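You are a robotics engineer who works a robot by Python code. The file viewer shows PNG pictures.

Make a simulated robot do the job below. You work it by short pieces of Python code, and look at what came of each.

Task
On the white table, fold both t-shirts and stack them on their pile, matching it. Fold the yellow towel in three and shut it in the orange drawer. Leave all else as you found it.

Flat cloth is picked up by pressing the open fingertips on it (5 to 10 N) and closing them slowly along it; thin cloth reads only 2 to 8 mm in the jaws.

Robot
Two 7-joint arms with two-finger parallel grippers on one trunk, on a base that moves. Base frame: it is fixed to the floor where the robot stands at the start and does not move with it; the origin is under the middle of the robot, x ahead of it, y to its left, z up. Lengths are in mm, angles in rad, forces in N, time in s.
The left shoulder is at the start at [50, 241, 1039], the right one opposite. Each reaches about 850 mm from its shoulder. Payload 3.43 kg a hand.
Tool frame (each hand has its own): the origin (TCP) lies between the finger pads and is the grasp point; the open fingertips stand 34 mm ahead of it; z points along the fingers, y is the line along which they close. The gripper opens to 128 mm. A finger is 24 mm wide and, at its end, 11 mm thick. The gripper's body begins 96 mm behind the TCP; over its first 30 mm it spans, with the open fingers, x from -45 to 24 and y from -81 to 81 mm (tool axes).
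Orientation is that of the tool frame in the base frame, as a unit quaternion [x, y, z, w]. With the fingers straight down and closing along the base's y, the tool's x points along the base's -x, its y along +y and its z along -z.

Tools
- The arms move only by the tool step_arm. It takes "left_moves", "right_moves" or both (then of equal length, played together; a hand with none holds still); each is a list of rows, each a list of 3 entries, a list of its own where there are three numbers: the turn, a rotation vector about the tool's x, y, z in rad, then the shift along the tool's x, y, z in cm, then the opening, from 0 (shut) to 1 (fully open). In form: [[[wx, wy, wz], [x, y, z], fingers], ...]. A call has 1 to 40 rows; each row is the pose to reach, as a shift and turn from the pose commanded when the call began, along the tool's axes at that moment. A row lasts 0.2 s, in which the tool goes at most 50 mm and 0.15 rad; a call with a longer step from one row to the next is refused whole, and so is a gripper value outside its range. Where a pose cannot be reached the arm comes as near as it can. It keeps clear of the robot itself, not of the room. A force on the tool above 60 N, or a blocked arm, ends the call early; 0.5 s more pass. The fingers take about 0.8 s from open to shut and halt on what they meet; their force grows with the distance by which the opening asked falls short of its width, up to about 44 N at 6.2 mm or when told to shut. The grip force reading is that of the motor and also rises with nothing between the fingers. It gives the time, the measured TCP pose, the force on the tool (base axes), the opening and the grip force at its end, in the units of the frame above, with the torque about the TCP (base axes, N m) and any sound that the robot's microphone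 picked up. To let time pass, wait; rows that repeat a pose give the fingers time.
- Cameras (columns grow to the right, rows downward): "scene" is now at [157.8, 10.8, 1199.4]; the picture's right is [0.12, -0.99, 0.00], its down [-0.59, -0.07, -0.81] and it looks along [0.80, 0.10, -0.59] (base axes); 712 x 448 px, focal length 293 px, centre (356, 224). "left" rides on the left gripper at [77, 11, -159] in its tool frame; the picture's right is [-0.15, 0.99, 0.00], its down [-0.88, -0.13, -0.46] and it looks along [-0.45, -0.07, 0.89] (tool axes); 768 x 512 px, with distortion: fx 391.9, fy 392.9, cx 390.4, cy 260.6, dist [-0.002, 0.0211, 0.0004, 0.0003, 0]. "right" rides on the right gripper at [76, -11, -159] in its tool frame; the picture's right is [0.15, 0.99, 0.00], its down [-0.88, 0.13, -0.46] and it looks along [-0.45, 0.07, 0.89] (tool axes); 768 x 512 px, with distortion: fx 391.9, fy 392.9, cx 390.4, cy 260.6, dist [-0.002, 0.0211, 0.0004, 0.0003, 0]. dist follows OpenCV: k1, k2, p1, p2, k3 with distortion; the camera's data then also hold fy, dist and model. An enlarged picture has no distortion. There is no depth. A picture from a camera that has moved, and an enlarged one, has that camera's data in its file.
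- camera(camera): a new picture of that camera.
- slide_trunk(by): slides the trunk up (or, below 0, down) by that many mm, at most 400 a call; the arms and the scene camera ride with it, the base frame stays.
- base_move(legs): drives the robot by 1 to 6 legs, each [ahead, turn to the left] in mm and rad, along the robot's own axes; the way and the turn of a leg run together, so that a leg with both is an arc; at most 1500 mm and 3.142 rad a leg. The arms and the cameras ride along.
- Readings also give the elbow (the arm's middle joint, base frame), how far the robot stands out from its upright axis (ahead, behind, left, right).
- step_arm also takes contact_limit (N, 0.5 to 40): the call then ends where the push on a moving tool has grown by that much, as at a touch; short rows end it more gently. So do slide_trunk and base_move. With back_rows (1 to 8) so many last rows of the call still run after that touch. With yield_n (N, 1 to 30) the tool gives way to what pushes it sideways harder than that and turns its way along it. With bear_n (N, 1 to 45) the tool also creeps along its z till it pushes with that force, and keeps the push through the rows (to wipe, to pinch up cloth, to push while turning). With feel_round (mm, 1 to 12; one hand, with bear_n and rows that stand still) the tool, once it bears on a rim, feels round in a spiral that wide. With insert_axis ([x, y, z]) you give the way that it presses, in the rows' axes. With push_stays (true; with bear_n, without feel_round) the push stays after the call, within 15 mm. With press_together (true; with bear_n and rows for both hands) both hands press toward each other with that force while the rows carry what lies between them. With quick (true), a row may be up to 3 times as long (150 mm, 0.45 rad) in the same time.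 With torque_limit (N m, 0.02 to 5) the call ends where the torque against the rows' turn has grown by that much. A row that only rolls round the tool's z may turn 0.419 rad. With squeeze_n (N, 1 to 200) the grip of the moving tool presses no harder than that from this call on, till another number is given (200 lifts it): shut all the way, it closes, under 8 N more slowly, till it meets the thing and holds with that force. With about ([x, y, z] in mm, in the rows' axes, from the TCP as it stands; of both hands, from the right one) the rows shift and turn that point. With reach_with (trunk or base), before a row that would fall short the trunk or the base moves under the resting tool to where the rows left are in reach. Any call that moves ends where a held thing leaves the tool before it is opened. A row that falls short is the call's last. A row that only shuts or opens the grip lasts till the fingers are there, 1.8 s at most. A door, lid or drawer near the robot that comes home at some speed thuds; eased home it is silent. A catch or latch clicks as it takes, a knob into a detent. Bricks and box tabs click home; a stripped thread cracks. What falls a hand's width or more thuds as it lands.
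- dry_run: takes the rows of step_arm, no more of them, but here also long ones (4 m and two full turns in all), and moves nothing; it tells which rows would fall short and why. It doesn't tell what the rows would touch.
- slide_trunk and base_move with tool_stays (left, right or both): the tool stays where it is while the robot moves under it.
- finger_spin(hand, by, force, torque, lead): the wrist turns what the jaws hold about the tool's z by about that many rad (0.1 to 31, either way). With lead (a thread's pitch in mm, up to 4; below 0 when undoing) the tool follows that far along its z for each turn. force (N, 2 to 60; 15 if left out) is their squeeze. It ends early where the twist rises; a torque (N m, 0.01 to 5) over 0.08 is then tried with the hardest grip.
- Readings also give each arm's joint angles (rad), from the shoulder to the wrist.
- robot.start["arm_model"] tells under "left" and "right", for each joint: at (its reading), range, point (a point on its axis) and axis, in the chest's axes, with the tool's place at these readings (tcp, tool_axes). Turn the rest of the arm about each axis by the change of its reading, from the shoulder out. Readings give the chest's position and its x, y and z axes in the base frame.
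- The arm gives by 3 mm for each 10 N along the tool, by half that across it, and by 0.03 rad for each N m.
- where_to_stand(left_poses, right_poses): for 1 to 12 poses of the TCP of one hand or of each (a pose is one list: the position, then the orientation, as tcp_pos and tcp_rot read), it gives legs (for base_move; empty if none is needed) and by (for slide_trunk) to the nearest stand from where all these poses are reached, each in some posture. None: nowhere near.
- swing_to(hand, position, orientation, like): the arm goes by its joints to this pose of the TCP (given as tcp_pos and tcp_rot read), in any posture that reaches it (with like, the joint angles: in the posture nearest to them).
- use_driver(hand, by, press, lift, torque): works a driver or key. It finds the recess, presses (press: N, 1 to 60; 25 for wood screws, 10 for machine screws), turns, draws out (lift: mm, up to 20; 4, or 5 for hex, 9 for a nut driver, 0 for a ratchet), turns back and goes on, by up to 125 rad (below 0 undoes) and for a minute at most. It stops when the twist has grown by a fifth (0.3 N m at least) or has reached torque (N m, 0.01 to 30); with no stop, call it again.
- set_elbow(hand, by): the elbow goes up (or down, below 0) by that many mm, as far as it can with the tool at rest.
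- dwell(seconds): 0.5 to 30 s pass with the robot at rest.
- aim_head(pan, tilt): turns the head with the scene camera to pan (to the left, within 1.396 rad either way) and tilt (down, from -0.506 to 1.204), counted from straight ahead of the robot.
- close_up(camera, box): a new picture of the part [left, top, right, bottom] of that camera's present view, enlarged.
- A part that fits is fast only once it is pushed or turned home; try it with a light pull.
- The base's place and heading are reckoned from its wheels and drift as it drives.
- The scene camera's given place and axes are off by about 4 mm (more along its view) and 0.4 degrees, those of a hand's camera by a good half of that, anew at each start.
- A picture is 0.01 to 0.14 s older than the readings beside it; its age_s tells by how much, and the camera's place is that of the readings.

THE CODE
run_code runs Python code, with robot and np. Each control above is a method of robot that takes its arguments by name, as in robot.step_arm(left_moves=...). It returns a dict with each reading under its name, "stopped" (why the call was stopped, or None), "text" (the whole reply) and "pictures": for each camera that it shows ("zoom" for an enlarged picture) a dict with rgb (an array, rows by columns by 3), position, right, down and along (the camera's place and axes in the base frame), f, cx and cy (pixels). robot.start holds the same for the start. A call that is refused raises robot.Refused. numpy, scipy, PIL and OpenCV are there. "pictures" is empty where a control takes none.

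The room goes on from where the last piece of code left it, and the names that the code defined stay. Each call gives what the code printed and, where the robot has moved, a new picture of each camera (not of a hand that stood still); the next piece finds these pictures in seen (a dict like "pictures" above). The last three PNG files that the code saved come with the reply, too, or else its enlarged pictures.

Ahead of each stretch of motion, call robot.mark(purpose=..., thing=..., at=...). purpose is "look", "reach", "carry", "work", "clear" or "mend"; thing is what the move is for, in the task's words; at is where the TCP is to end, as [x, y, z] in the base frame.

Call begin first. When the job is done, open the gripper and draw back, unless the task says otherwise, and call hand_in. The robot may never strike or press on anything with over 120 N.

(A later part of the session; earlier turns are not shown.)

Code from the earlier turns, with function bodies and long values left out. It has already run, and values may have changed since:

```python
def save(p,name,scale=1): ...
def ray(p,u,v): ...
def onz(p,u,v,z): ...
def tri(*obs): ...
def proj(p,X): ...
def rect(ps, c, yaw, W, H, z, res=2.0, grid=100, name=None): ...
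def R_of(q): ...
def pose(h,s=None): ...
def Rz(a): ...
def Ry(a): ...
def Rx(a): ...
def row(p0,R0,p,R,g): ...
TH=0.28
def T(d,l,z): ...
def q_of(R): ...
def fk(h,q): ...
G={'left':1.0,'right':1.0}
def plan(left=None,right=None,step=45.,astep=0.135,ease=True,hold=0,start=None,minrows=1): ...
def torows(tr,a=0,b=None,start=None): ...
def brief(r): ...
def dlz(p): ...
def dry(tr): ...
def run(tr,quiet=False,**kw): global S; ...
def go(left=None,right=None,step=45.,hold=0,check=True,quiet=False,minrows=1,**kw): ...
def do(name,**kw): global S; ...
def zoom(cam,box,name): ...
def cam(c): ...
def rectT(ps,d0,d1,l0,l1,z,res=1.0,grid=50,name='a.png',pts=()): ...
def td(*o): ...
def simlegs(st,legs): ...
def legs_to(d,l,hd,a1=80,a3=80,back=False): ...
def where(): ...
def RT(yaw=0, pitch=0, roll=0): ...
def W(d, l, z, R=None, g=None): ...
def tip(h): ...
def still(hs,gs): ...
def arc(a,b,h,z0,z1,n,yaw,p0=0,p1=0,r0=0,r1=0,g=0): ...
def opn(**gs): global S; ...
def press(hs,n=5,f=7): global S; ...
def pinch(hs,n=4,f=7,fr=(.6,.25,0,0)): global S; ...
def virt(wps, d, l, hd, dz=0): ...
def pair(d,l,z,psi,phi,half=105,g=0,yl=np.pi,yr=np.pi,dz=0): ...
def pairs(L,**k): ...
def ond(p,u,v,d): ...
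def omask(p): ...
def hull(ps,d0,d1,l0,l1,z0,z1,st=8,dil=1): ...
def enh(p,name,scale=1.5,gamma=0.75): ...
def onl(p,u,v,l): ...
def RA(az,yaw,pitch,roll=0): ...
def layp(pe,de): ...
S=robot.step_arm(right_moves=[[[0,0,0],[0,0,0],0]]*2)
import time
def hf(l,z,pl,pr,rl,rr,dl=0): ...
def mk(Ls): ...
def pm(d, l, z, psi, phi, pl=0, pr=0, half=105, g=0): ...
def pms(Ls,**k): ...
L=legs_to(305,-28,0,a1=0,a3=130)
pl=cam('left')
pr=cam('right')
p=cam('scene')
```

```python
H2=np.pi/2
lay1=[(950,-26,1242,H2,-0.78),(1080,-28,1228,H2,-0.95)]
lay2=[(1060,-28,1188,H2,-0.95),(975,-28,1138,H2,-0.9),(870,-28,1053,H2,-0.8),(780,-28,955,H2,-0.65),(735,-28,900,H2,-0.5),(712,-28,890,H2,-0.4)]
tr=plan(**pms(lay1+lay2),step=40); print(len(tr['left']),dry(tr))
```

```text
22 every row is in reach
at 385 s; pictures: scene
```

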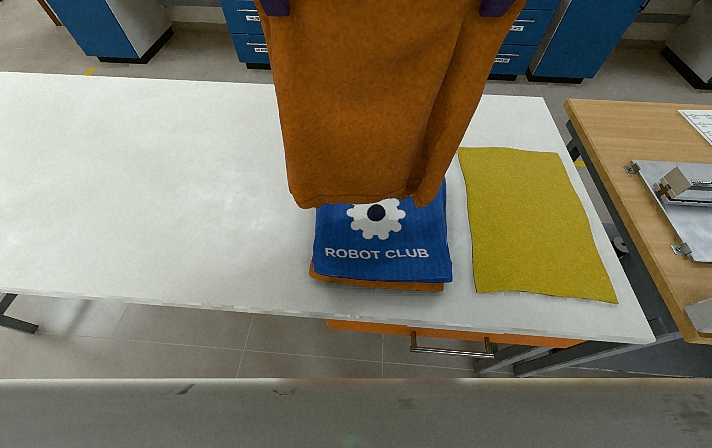

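```python
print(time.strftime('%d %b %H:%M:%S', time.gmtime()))
r=robot.camera(camera='scene')
print(r['time'], r['left_tcp_pos'], r['right_tcp_pos'], r['left_width'], r['right_width'])
print(S['time'], S['left_tcp_pos'], S['right_tcp_pos']); print(tip('left'),tip('right'),G); where()
enh(r['pictures']['scene'],'s.png',1.5)
```

```text
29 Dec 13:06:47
Traceback (most recent call last):
  File "code117", line 3, in <module>
    print(r['time'], r['left_tcp_pos'], r['right_tcp_pos'], r['left_width'], r['right_width'])
          ~^^^^^^^^
KeyError: 'time'
at 385 s; pictures: none, as the robot has not moved
```

```python
print(r['text'][:500])
print(S['time'], S['left_tcp_pos'], S['right_tcp_pos']); print(tip('left'),tip('right'),G); where()
enh(r['pictures']['scene'],'s.png',1.5)
print(lay1,lay2)
```

```text
taken
383.6 [715.2, 314.2, 1268.0] [790.3, 115.9, 1267.8]
[ 795.8  106.4 1241.9] [ 813.2 -104.9 1241.6] {'left': 0.0, 'right': 0.0}
robot d,l,hd [317.9 -11.2] 0.095
[(950, -26, 1242, 1.5707963267948966, -0.78), (1080, -28, 1228, 1.5707963267948966, -0.95)] [(1060, -28, 1188, 1.5707963267948966, -0.95), (975, -28, 1138, 1.5707963267948966, -0.9), (870, -28, 1053, 1.5707963267948966, -0.8), (780, -28, 955, 1.5707963267948966, -0.65), (735, -28, 900, 1.5707963267948966, -0.5), (712, -28, 890, 1.5707963267948966, -0.4)]
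at 385 s; pictures: s.png
```

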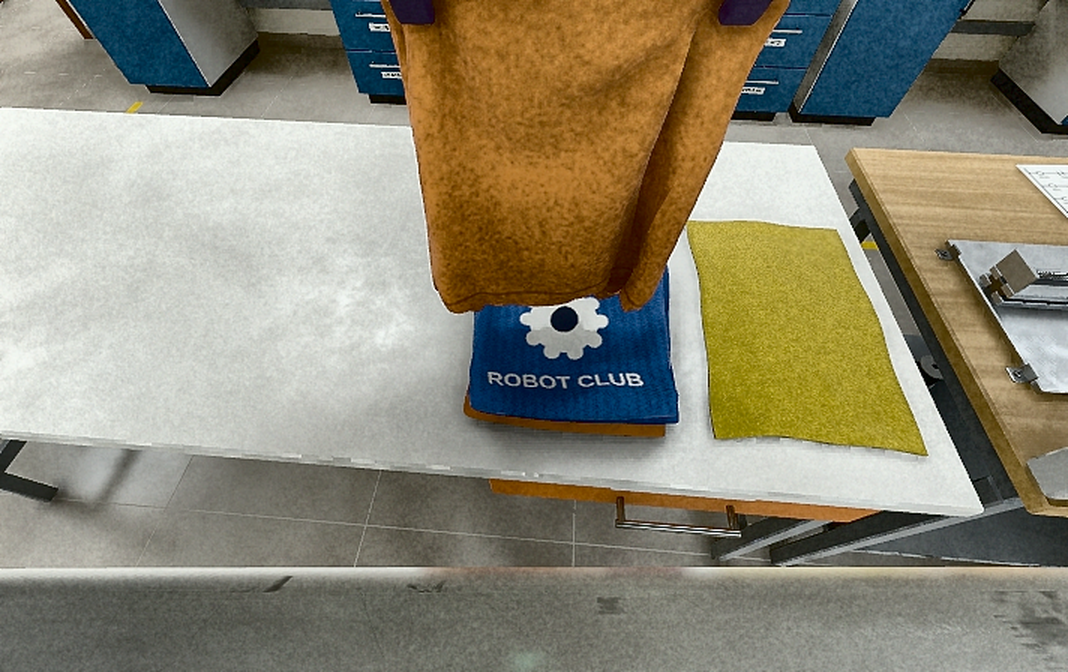

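```python
robot.mark(purpose='carry',thing='folded orange t-shirt',at=T(700,77,920).tolist())
go(**pms(lay1),step=32)
p=cam('scene'); enh(p,'s.png',2); print(tip('left'),tip('right'))
```

```text
t=387.6 stop=None
 left: pos [ 990.2  365.7 1247.8] dlz [1052.7   77.8 1247.8] F [-1.8, -0.7, -0.8] w 6.9 gf 25.4 q [1.92, 0.1, -1.65, 0.95, -1.96, 1.07, -0.67]
 right: pos [1048.4  163.4 1247.7] dlz [1052.7 -132.7 1247.7] F [-0.8, 1.7, -1.5] w 6.3 gf 14.5 q [1.95, 0.49, -1.66, 1.28, -2.04, 1.16, 2.56] | [] {"left joints allow a turn about the tool's z of": [2.269, -3.84], "right joints allow a turn about the tool's z of": [0.524, -5.585]}
[1080.3   77.7 1228. ] [1080.3 -132.7 1227.9]
at 388 s; pictures: scene, right, left, s.png
```

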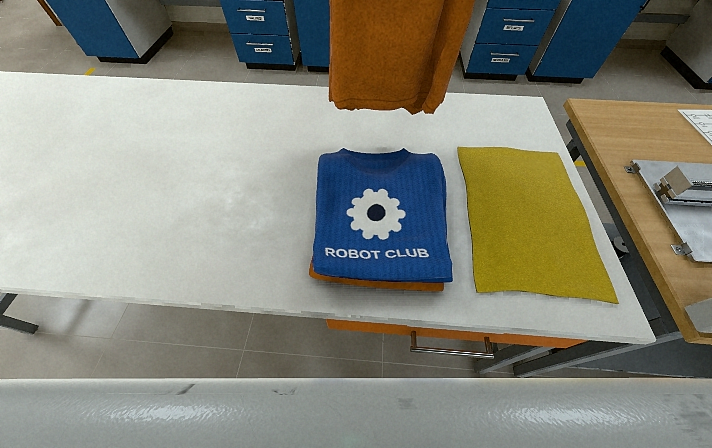

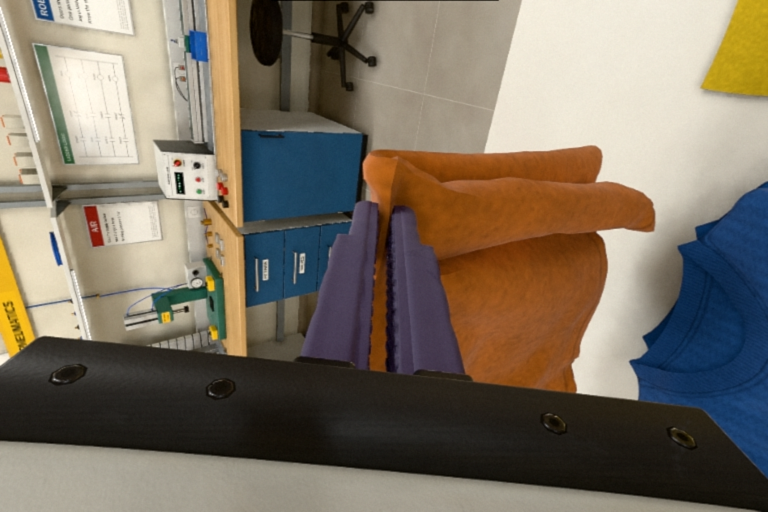

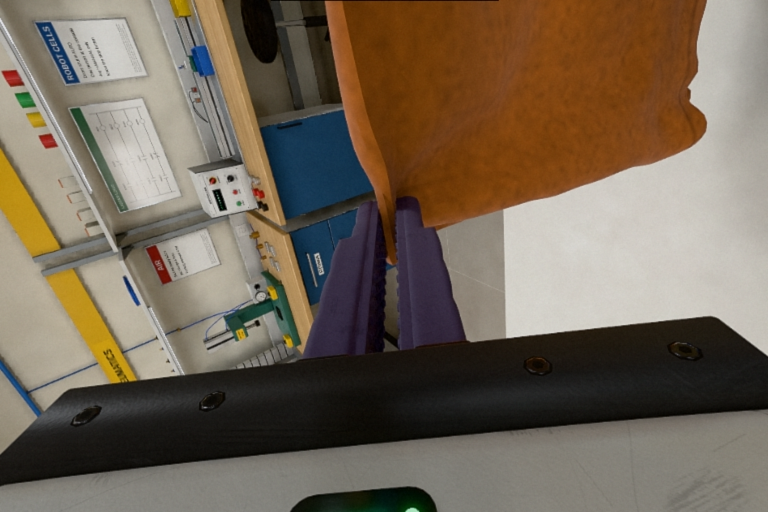

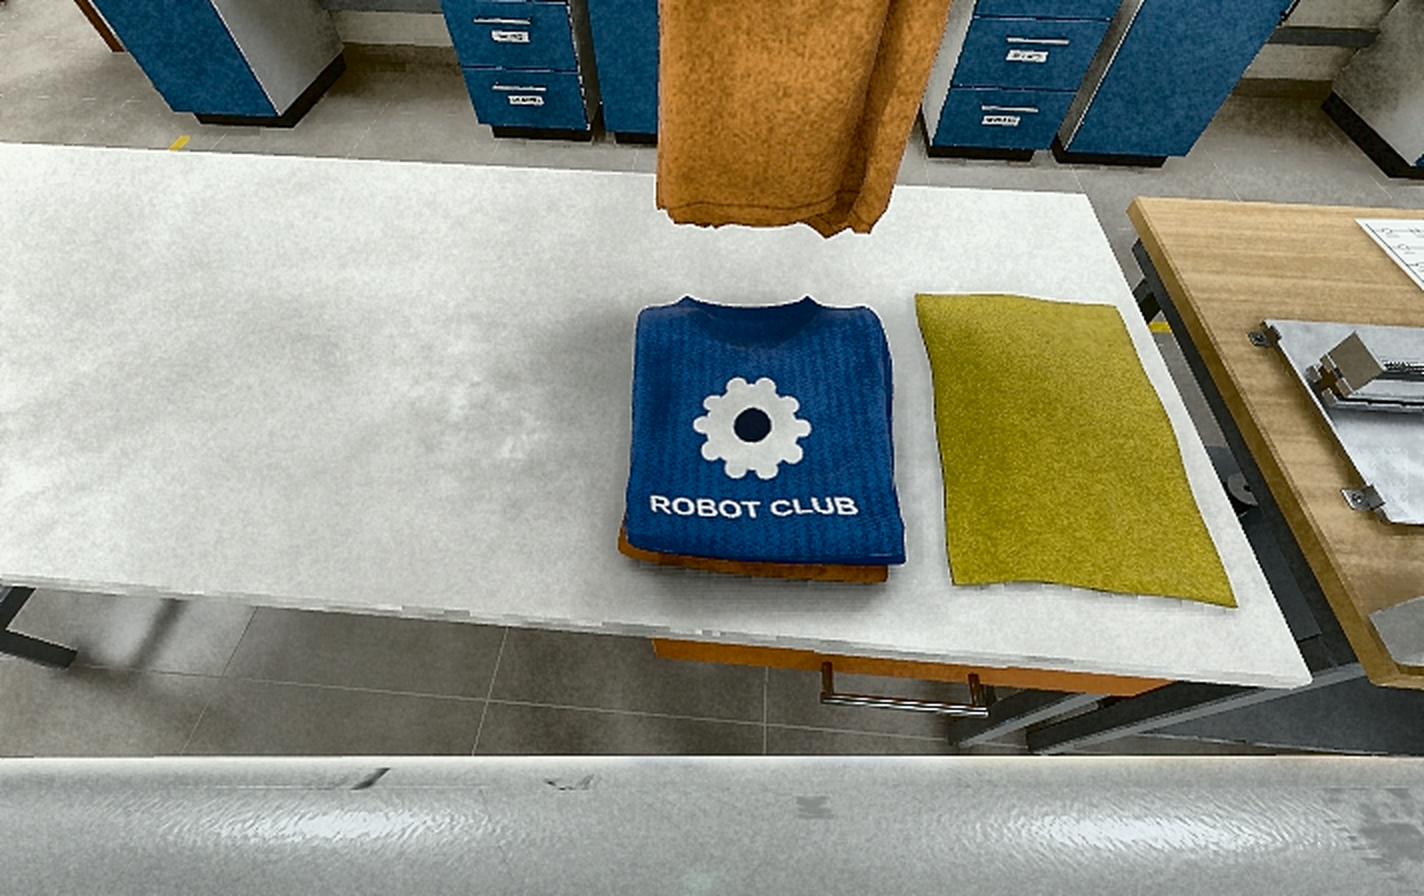

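```python
time.sleep(2)
pl=cam('left'); pr=cam('right'); p=cam('scene')
print('blue collar pts'); td((pr,678,247),(p,405,148)); td((pr,630,361),(p,343,148))
zoom('scene',[300,70,480,183],'z.png')
enh(pr,'r.png',1.5)
```

```text
blue collar pts
[1052.7  -72.2  836.4] [1.5, 1.5]
[1040.9   86.7  833.5] [0.4, 0.4]
at 388 s; pictures: z.png, r.png
```

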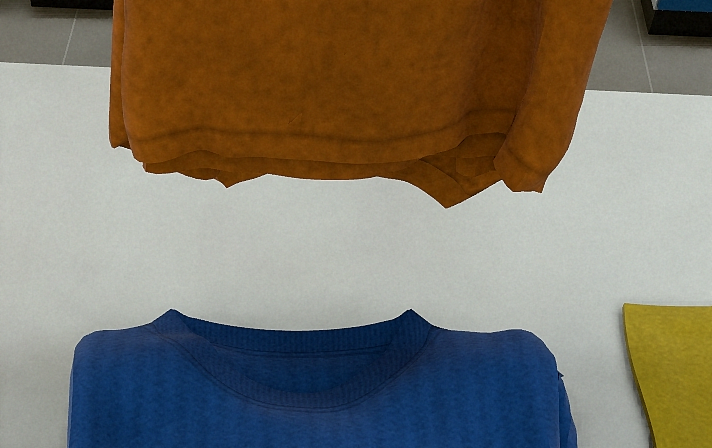

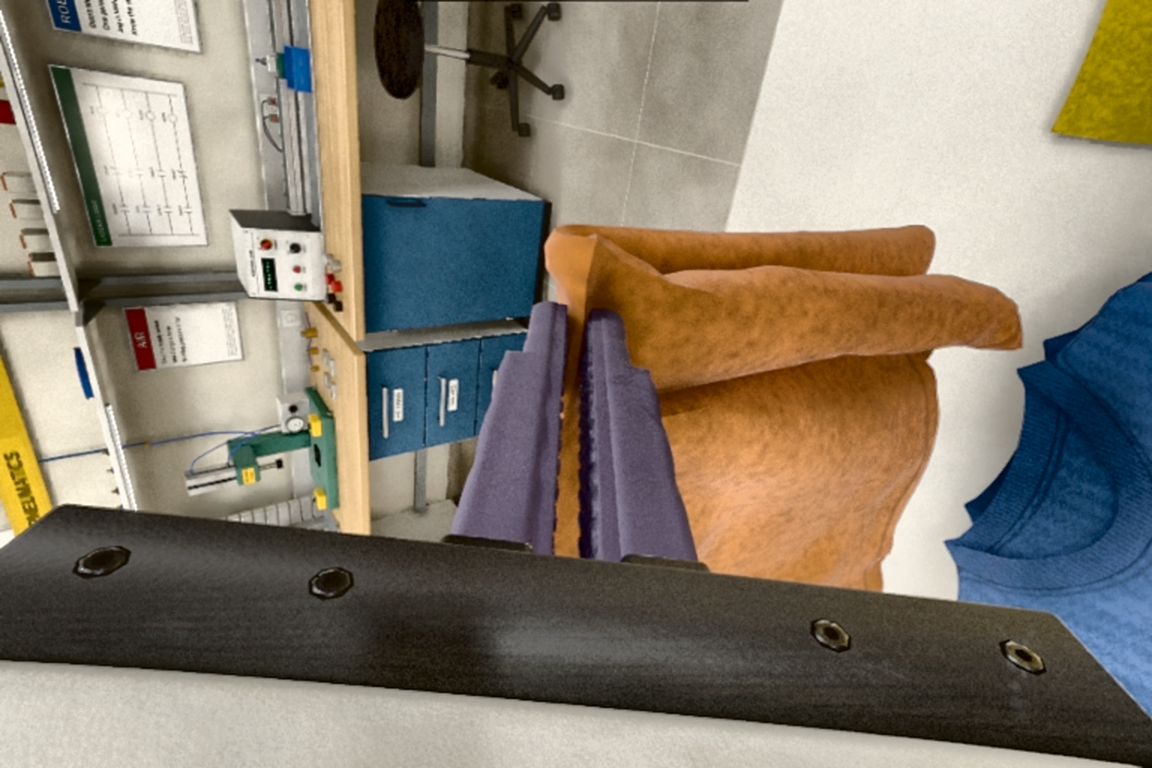

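```python
lay2=[(1060,-26,1188,H2,-0.95),(978,-25,1136,H2,-0.9),(872,-24,1056,H2,-0.8),(782,-24,960,H2,-0.65),(738,-24,905,H2,-0.5),(716,-24,892,H2,-0.4)]
go(**pms(lay2),step=30)
p=cam('scene'); enh(p,'s.png',2); print(tip('left'),tip('right'))
```

```text
t=392.6 stop=None
 left: pos [653.6 271.6 923.4] dlz [703.2  80.4 923.4] F [-2.4, -1.0, -0.7] w 6.9 gf 25.5 q [1.63, 0.41, -1.93, 2.18, -2.13, 1.34, 0.23]
 right: pos [711.4  70.6 922.1] dlz [ 703.2 -128.7  922.1] F [1.7, 1.6, 1.3] w 6.3 gf 13.7 q [0.82, 0.71, -1.16, 2.38, -2.47, 1.83, 3.01] | [] {"left joints allow a turn about the tool's z of": [3.665, -3.491], "right joints allow a turn about the tool's z of": [0.175, -6.283]}
[716.4  80.4 892.1] [ 716.5 -128.6  890.8]
at 393 s; pictures: scene, right, left, s.png
```

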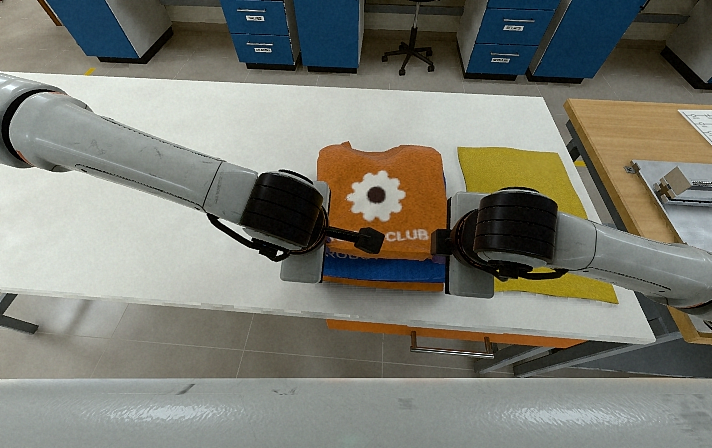

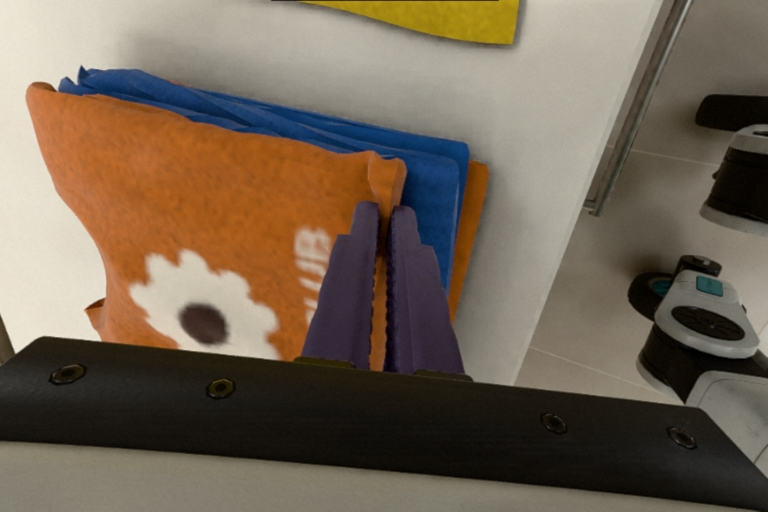

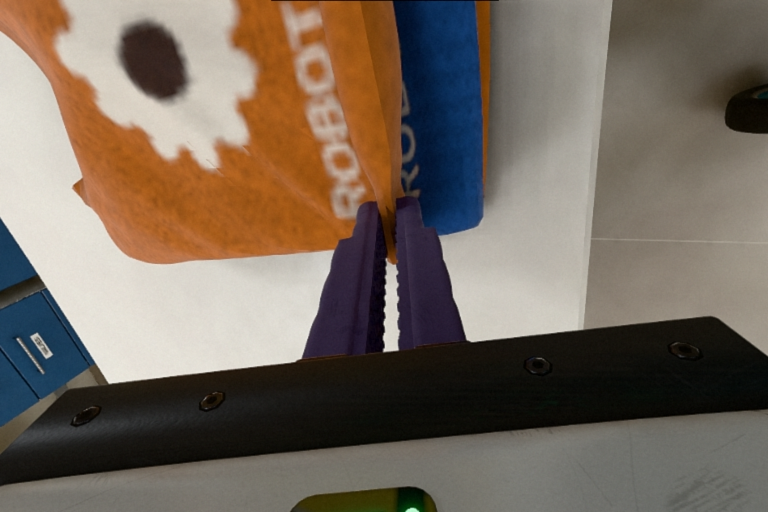

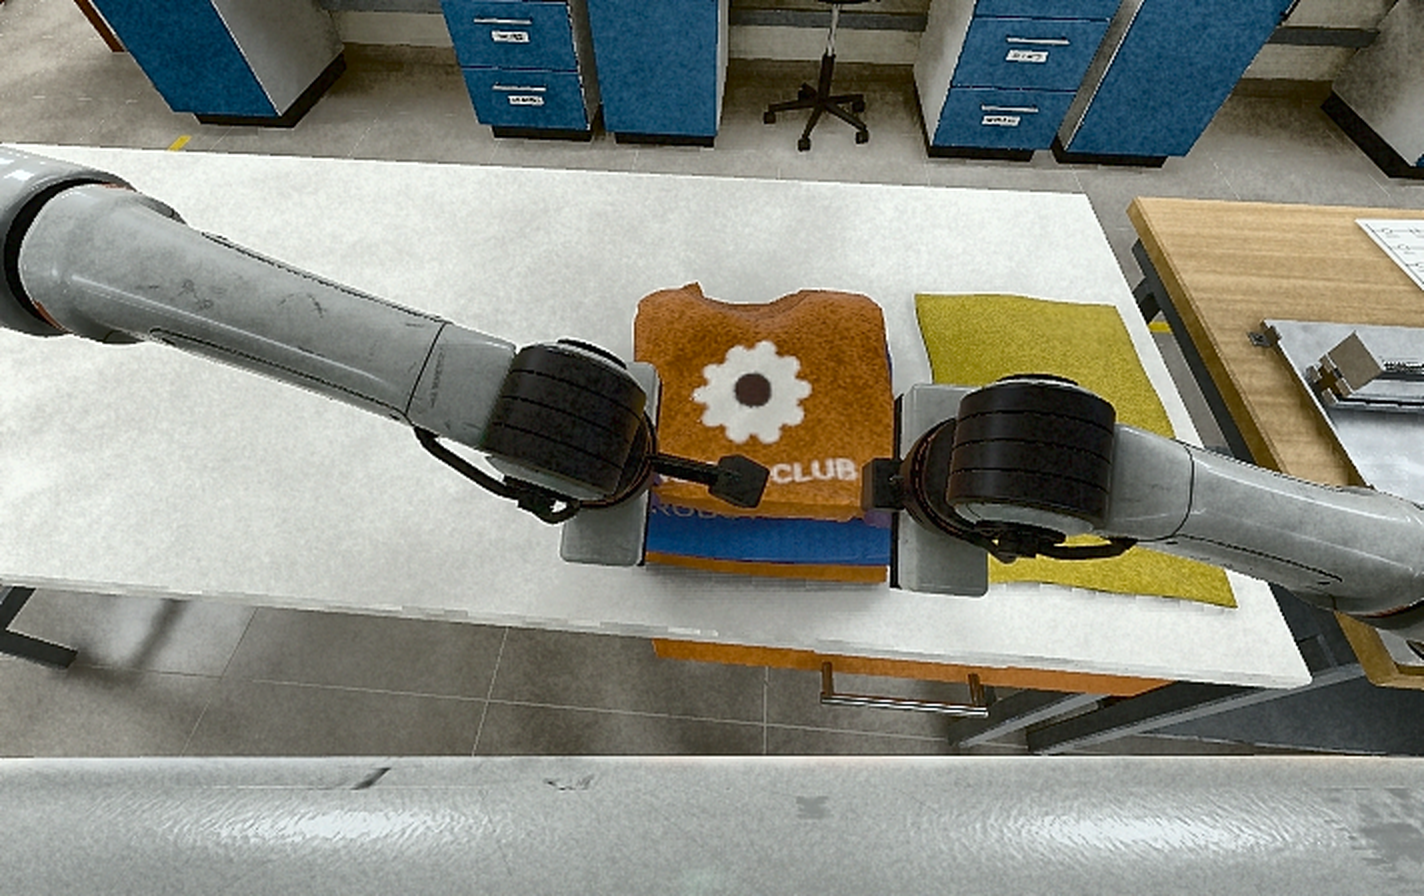

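```python
pl=cam('left'); pr=cam('right'); p=cam('scene')
print('orange gear centre'); td((pr,203,323),(pl,153,60),(p,376,194.5))
print('orange left collar pt'); td((pr,85,309),(pl,73,186),(p,348,142))
print('orange right shoulder'); td((pr,30,86),(p,438,149))
print('blue near-right lower'); td((pr,467,144),(p,451.5,281))
print('blue R of ROBOT')
for z in (840,850,860,870):
    print(z,dlz(onz(pl,412,190,z)),dlz(onz(p,327,254,z)))
zoom('left',[330,100,560,253],'z.png'); zoom('right',[300,90,540,250],'z2.png')
```

```text
orange gear centre
[845.3 -10.3 895.6] [5.6, 4.3, 5.4]
orange left collar pt
[1028.6   65.7  871.5] [7.1, 4.1, 7.2]
orange right shoulder
[1002.5 -145.6  886.6] [3.6, 3.6]
blue near-right lower
[ 701.1 -164.8  818.1] [0.6, 0.6]
blue R of ROBOT
840 [723.6  80.  840. ] [726.6  82.3 840. ]
850 [719.5  76.6 850. ] [721.4  80.8 850. ]
860 [715.4  73.2 860. ] [716.2  79.2 860. ]
870 [711.3  69.8 870. ] [711.   77.6 870. ]
at 398 s; pictures: z.png, z2.png
```

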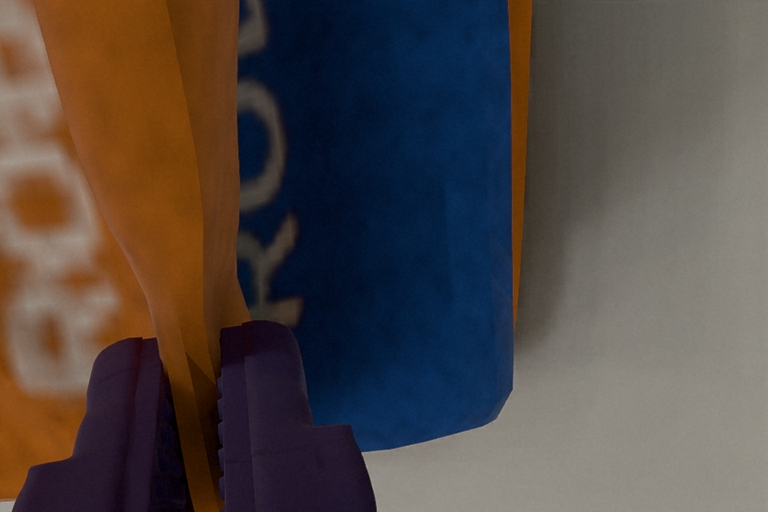

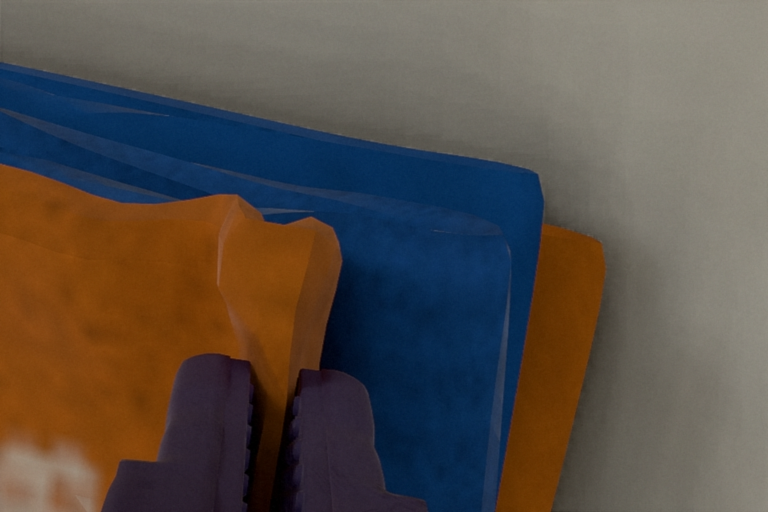

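```python
enh(pr,'r.png',2); zoom('right',[560,0,768,139],'z.png'); zoom('right',[560,140,768,420],'z2.png')
for nm,(u,v,z) in dict(foot=(697,110,30),wheel=(632,290,40),w2=(700,205,100),w3=(640,370,100)).items(): print(nm,dlz(onz(pr,u,v,z)))
print('left cam wheel',dlz(onz(pl,728,110,40)))
where()
```

```text
foot [ 408.1 -199.7   30. ]
wheel [365.4 215.4  40. ]
w2 [342.7 -30.7 100. ]
w3 [286.  390.7 100. ]
left cam wheel [360.4 196.3  40. ]
robot d,l,hd [317.9 -11.1] 0.095
at 402 s; pictures: r.png, z.png, z2.png
```

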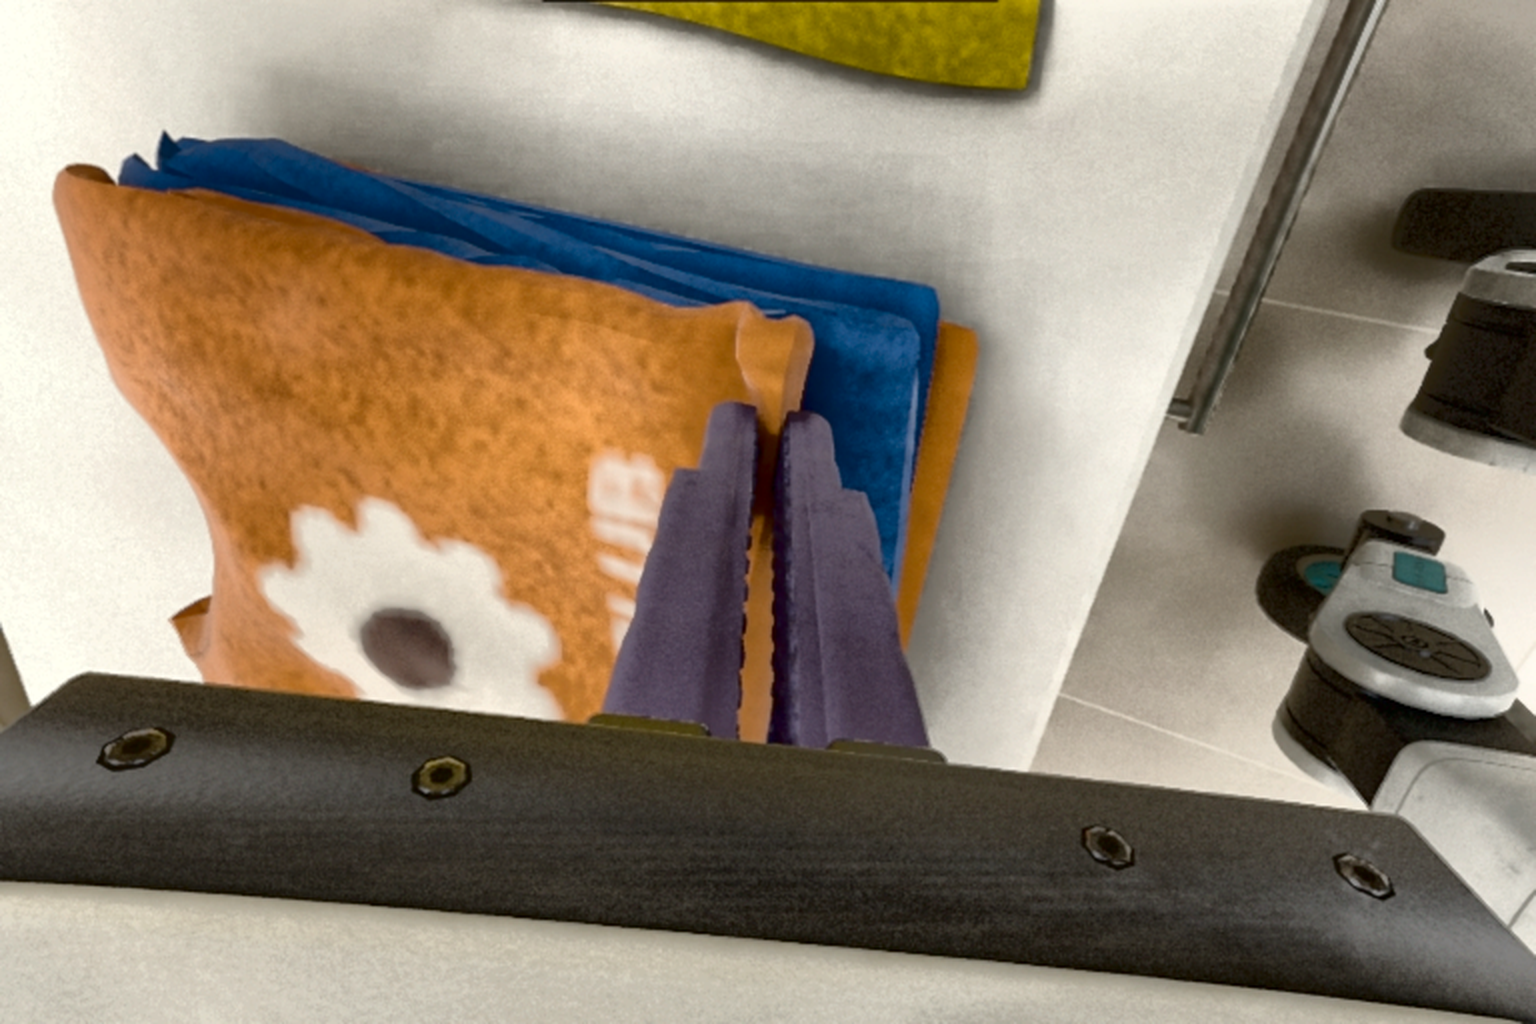

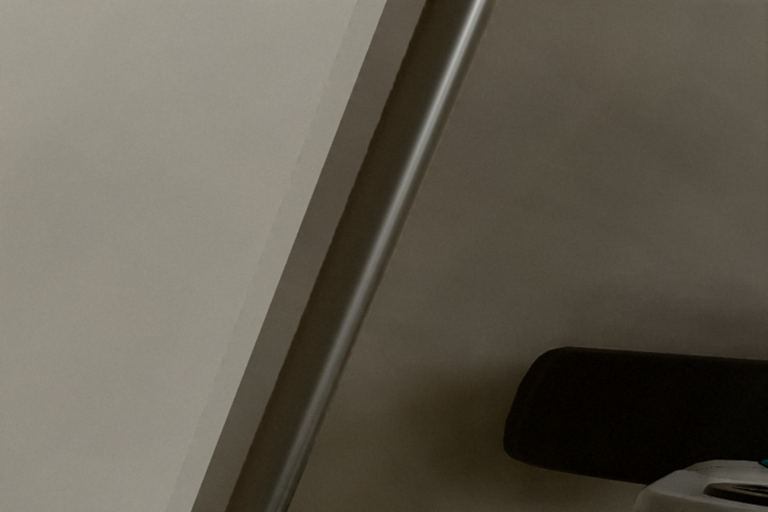

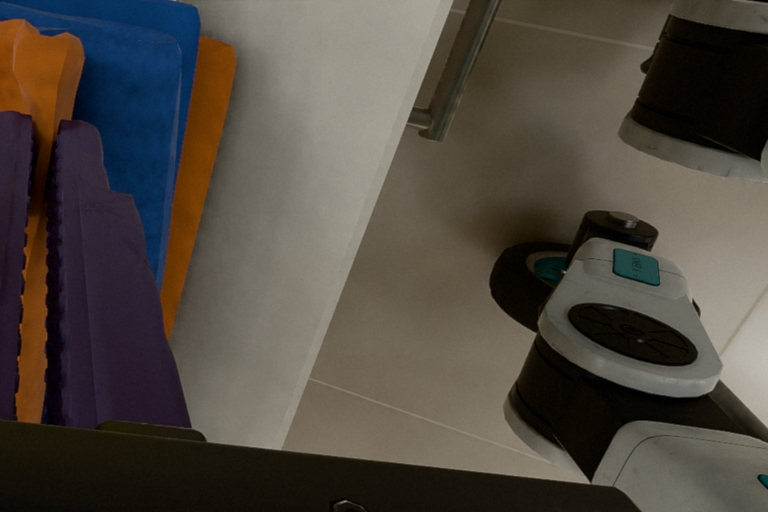

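```python
rel=[(714,-24,876,H2,-0.4)]
o=pms(rel); L0=o['left']+[W(690,85,940,RT(H2,0.35),0.25),W(690,110,1060,RT(H2,0.1),0.25)]
def tw(d,z,p,yl,yr,g=0.23,ll=-240,lr=-468): return W(d,ll,z,RT(yl,p),g),W(d,lr,z,RT(yr,p),g)
seq=[(708,900,0),(708,804,0),(740,880,-0.1),(840,925,-0.4),(955,825,-0.7),(1000,880,-0.4),(1098,850,0),(1098,804,0),(1060,880,0.2),(970,925,0.45),(850,830,0.7)]
for yl,yr in ((H2,-3*H2),(H2,-H2),(3*H2,-H2)):
  R0=o['right']+[W(690,-135,940,RT(-3*H2+0.1,0.35),0.25),W(690,-140,1060,RT(-3*H2+(0 if yr<-4 else 1.5),0.1),0.25)]
  LL=L0[:2]+[W(690,110,1060,RT(H2+(1.5 if yl>4 else 0),0.1),0.25)]
  for db,lb in ((455,-310),(465,-350)):
    q=[tw(*s,yl,yr) for s in seq]
    tr=plan(LL+virt([a for a,b in q],db,lb,0),R0+virt([b for a,b in q],db,lb,0),step=48)
    print(round(yl,2),round(yr,2),db,lb,len(tr['left']),dry(tr)[:420])
```

```text
1.57 -4.71 455 -310 44 left hand would fall short: row 22, 23, 24, 25, 26, 27, 28, 29, 30, 31 (row 22: the arm is stretched; short by 20.0 mm and 0.035 rad; another posture of the arm reaches the last pose; with reach_with the robot looks for a place from which the rows are in reach)
right hand would fall short: row 4, 5, 6, 7, 8, 9, 10, 11, 22, 23, 24, 25, 26, 27, 28, 30, 39, 40 (row 4: joint 6, 7 at its end (1 is at the shoulder); short 
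1.57 -4.71 465 -350 44 left hand would fall short: row 23, 24, 25, 26, 28 (row 23: the arm is stretched; short by 27.0 mm and 0.07 rad; another posture of the arm reaches the last pose; with reach_with the robot looks for a place from which the rows are in reach)
right hand would fall short: row 4, 5, 6, 7, 8, 9, 10, 11, 12, 23, 24, 25, 26, 27, 28, 30, 39, 40 (row 4: joint 6, 7 at its end (1 is at the shoulder); short by 33.0 mm and 0.052 
1.57 -1.57 455 -310 63 left hand would fall short: row 28, 29, 30, 31, 32, 33, 34 (row 28: the arm is stretched; short by 19.0 mm and 0.035 rad; another posture of the arm reaches the last pose; with reach_with the robot looks for a place from which the rows are in reach)
right hand would fall short: row 21, 28, 29, 30, 31, 32, 33, 34 (row 21: joint 4 at its end (1 is at the shoulder); short by 37.0 mm and 6.109 rad; another posture of the
1.57 -1.57 465 -350 63 left hand would fall short: row 29, 30, 31, 32 (row 29: the arm is stretched; short by 37.0 mm and 0.017 rad; another posture of the arm reaches the last pose; with reach_with the robot looks for a place from which the rows are in reach)
right hand would fall short: row 21, 28, 29, 30, 31, 32, 34 (row 21: joint 4 at its end (1 is at the shoulder); short by 35.0 mm and 5.864 rad; another posture of the arm reaches the
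4.71 -1.57 455 -310 64 left hand would fall short: row 21, 22, 23, 24, 28, 29, 30, 31, 32, 33, 34, 40 (row 21: the arm would meet the robot's body; short by 11.0 mm and 4.084 rad; another posture of the arm reaches the last pose; with reach_with the robot looks for a place from which the rows are in reach)
right hand would fall short: row 21, 28, 29, 30, 31, 32, 33, 34 (row 21: joint 4 at its end (1 is at the shoulder); short by 17.0 mm an
4.71 -1.57 465 -350 64 left hand would fall short: row 21, 22, 23, 24, 28, 29, 30, 31, 32, 40 (row 21: joint 4 at its end (1 is at the shoulder); short by 13.0 mm and 4.555 rad; another posture of the arm reaches the last pose; with reach_with the robot looks for a place from which the rows are in reach)
right hand would fall short: row 21, 28, 29, 30, 31, 32, 34 (row 21: joint 4 at its end (1 is at the shoulder); short by 17.0 mm and 5.93
at 402 s; pictures: scene
```

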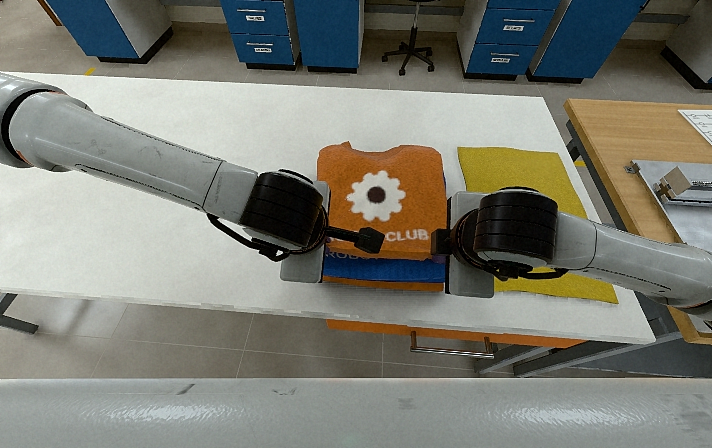

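```python
o=pms([(714,-24,876,H2,-0.4)]); print(dry(plan(**o)))
L0=o['left']+[W(696,82,925,RT(H2,0.38),0.25),W(700,100,1000,RT(H2,0.25),0.24),W(705,130,1050,RT(H2,0.1),0.23)]
for y1,y2,y3 in ((0.05,0.6,1.6),(0.1,0.8,2.0),(0.1,1.2,3.14)):
  R0=o['right']+[W(696,-131,925,RT(-3*H2+y1,0.38),0.25),W(715,-140,1000,RT(-3*H2+y2,0.25),0.24),W(730,-140,1050,RT(-3*H2+y3,0.1),0.23)]
  print(y1,y2,y3,dry(plan(L0,R0))[:400])
```

```text
every row is in reach
0.05 0.6 1.6 every row is in reach
0.1 0.8 2.0 every row is in reach
0.1 1.2 3.14 every row is in reach
at 402 s; pictures: scene
```

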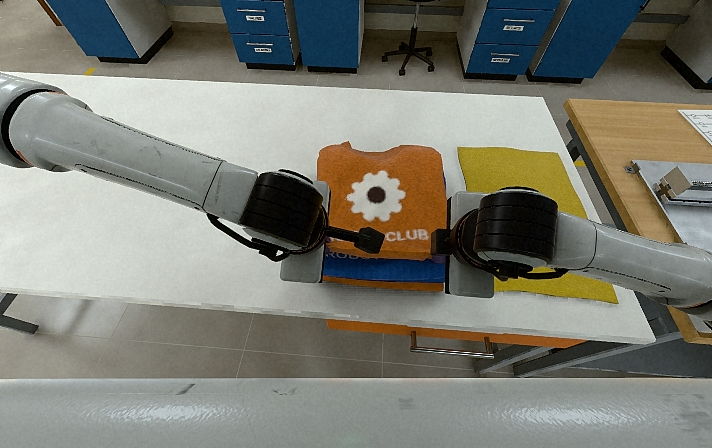

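```python
go(**o,minrows=2,quiet=True)
robot.mark(purpose='clear',thing='folded orange t-shirt',at=T(705,160,1085).tolist())
opn(left=0.25,right=0.25)
L0=[W(696,82,925,RT(H2,0.38),0.25),W(698,115,1005,RT(H2,0.25),0.24),W(690,175,1065,RT(H2,0.1),0.23)]
R0=[W(696,-131,925,RT(-3*H2+0.08,0.38),0.25),W(715,-160,1005,RT(-3*H2+0.7,0.25),0.24),W(725,-205,1065,RT(-3*H2+1.7,0.1),0.23)]
go(L0,R0,step=40)
p=cam('scene'); enh(p,'s.png',2); zoom('scene',[270,120,500,305],'z.png')
```

```text
t=408.2 stop=None
 left: pos [ 611.   357.7 1099. ] dlz [ 686.1  174.9 1099. ] F [-2.1, -1.1, -1.9] w 29.0 gf 0.0 q [1.94, 0.76, -1.6, 2.09, -1.32, 1.6, -0.33]
 right: pos [ 750.7    1.1 1098.7] dlz [ 721.8 -206.4 1098.7] F [-0.5, 1.4, 0.4] w 29.2 gf 0.0 q [1.63, 0.98, -1.24, 2.13, -1.44, 1.83, 1.13] | [] {"left joints allow a turn about the tool's z of": [2.618, -3.665], "right joints allow a turn about the tool's z of": [1.92, -4.014]}
at 408 s; pictures: scene, right, left, s.png, z.png
```

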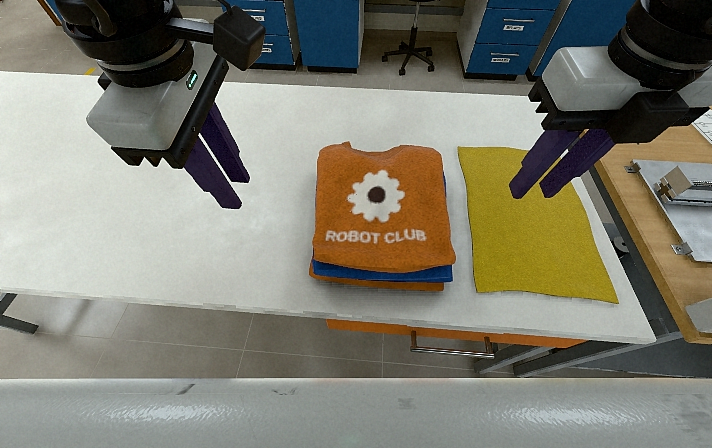

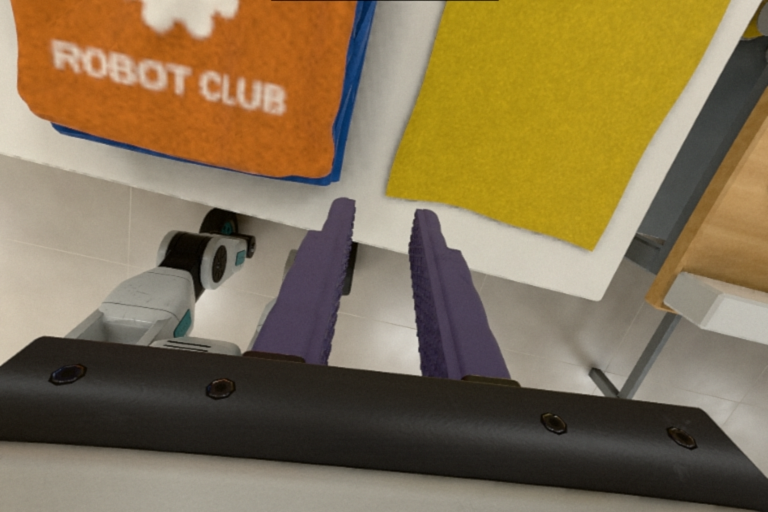

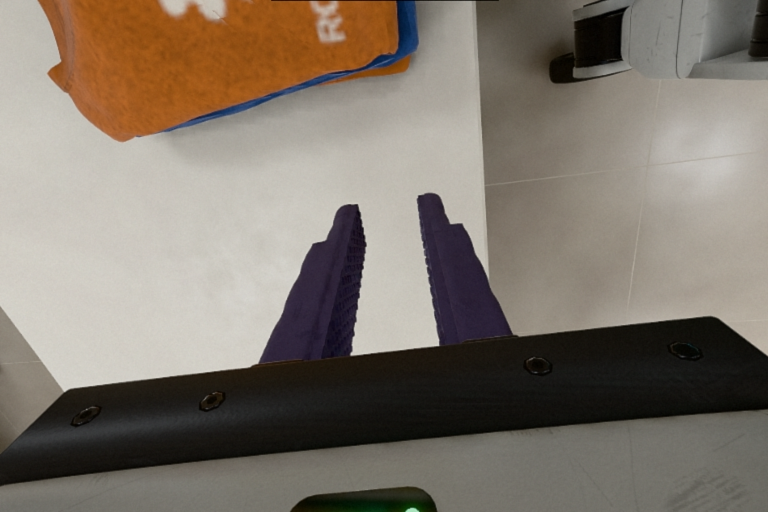

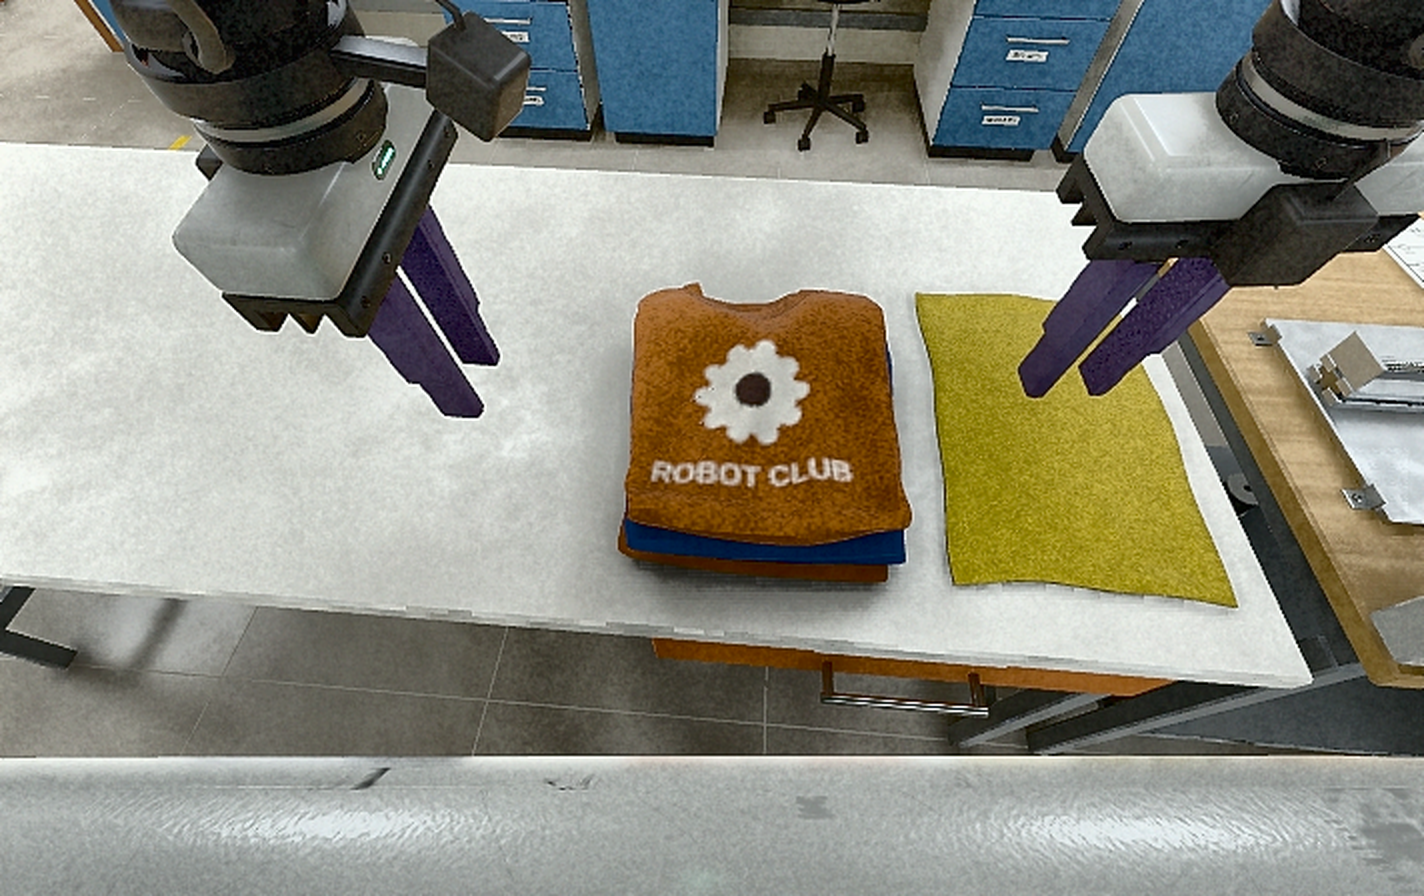

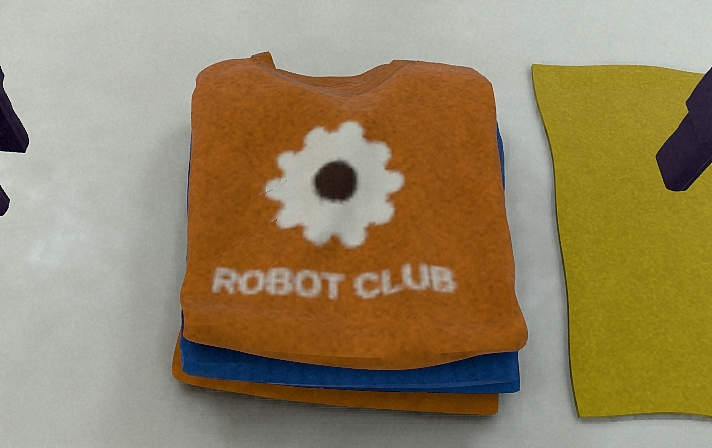

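```python
pl=cam('left'); pr=cam('right'); p=cam('scene')
print('bench foot',dlz(onz(pr,592,372,15)),'table foot',dlz(onz(p,478,372,15)),dlz(onz(p,517,374,15)))
print('bench corner');td((pr,648,300),(p,686,340))
print('towel corners',[dlz(onz(p,u,v,802)).round() for u,v in ((458,147),(558,153),(477,292),(618,303))],[dlz(onz(pr,u,v,802)).round() for u,v in ((387,193),(594,251))])
def test(seq,yl,yr,db,lb,hd=0,ll=-240,lr=-468):
    q=[tw(*s,yl,yr,ll=ll,lr=lr) for s in seq]
    a=virt([x for x,y in q],db,lb,hd); b=virt([y for x,y in q],db,lb,hd)
    t=dry(plan(a,b,step=48)); return t
near=[(720,950,0),(708,804,0),(740,880,-0.1),(840,925,-0.2),(955,825,-0.3)]
far=[(800,950,0),(1098,850,0.0),(1098,804,0.0),(1060,880,0.2),(970,925,0.45),(850,830,0.7)]
for yl,yr in ((H2,-H2),(H2,-3*H2+0.001)):
  for db,lb in ((455,-310),(465,-350)):
    print(round(yl,2),round(yr,2),db,lb,'\n near',test(near,yl,yr,db,lb)[:500],'\n far',test(far,yl,yr,db,lb)[:500])
```

```text
bench foot [   81.2 -1228.     15. ] table foot [ 668.  -484.1   15. ] [ 674.6 -642.3   15. ]
bench corner
[ 639.1 -612.9  774.1] [3.8, 3.8]
towel corners [array([1107., -224.,  802.]), array([1107., -491.,  802.]), array([ 688., -217.,  802.]), array([ 690., -484.,  802.])] [array([ 691., -218.,  802.]), array([ 690., -492.,  802.])]
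1.57 -1.57 455 -310 
 near every row is in reach 
 far left hand would fall short: row 26, 27, 28 (row 26: the arm is stretched; short by 14.0 mm and 0.0 rad; another posture of the arm reaches the last pose; with reach_with the robot looks for a place from which the rows are in reach)
right hand would fall short: row 28 (row 28: the arm is stretched; short by 22.0 mm and 0.017 rad; another posture of the arm reaches the last pose; with reach_with the robot looks for a place from which the rows are in reach)
1.57 -1.57 465 -350 
 near every row is in reach 
 far every row is in reach
1.57 -4.71 455 -310 
 near right hand would fall short: row 18, 19, 20, 21, 22, 23 (row 18: joint 3, 4, 7 at its end (1 is at the shoulder); short by 29.0 mm and 0.0 rad; another posture of the arm reaches the last pose; with reach_with the robot looks for a place from which the rows are in reach) 
 far left hand would fall short: row 26, 27, 28 (row 26: joint 4 at its end (1 is at the shoulder); short by 10.0 mm and 0.0 rad; another posture of the arm reaches the last pose; with reach_with the robot looks for a place from which the rows are in reach)
right hand would fall short: row 28, 38, 39 (row 28: the arm is stretched; short by 31.0 mm and 0.0 rad; another posture of the arm reaches the last pose; with reach_with the robot looks for a place from which the rows are in reach)
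1.57 -4.71 465 -350 
 near right hand would fall short: row 18, 19, 20, 21, 22, 23, 24 (row 18: joint 3, 7 at its end (1 is at the shoulder); short by 6.0 mm and 0.0 rad; another posture of the arm reaches the last pose; with reach_with the robot looks for a place from which the rows are in reach) 
 far right hand would fall short: row 28, 38, 39 (row 28: the arm is stretched; short by 11.0 mm and 0.0 rad; another posture of the arm reaches the last pose; with reach_with the robot looks for a place from which the rows are in reach)
at 408 s; pictures: scene
```

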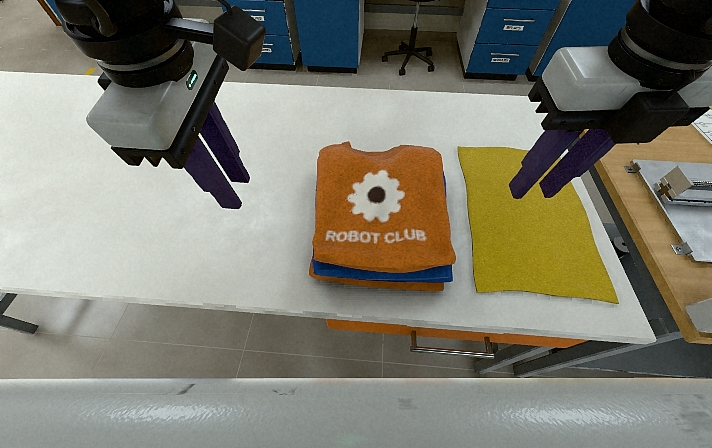

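```python
td((pr,683,272),(p,685,307)); td((pr,664,303),(p,697,329))
L=legs_to(370,-350,0,a1=0,a3=70)
st=S['robot x, y, heading']; pts=simlegs(st,L)
for k in range(0,len(pts),6): print(dlz([pts[k,0],pts[k,1],0])[:2].round(),round(pts[k,2]-TH,2))
zoom('scene',[560,90,712,380],'z.png')
```

```text
[ 694.5 -615.5  799.4] [2.8, 2.8]
[ 650.2 -606.3  808.3] [3.2, 3.2]
legs [[0.0, -1.6426], [294.8, 0.0], [70.0, 1.5476]] res [ 0. -0.] max d 369.9844694301608
[318. -11.] 0.09
[318. -11.] -0.4
[318. -11.] -0.89
[318. -11.] -1.38
[319. -70.] -1.55
[ 321. -158.] -1.55
[ 323. -247.] -1.55
[ 325. -313.] -1.39
[ 334. -332.] -0.93
[ 350. -345.] -0.46
[ 370. -350.] -0.0
at 408 s; pictures: z.png
```

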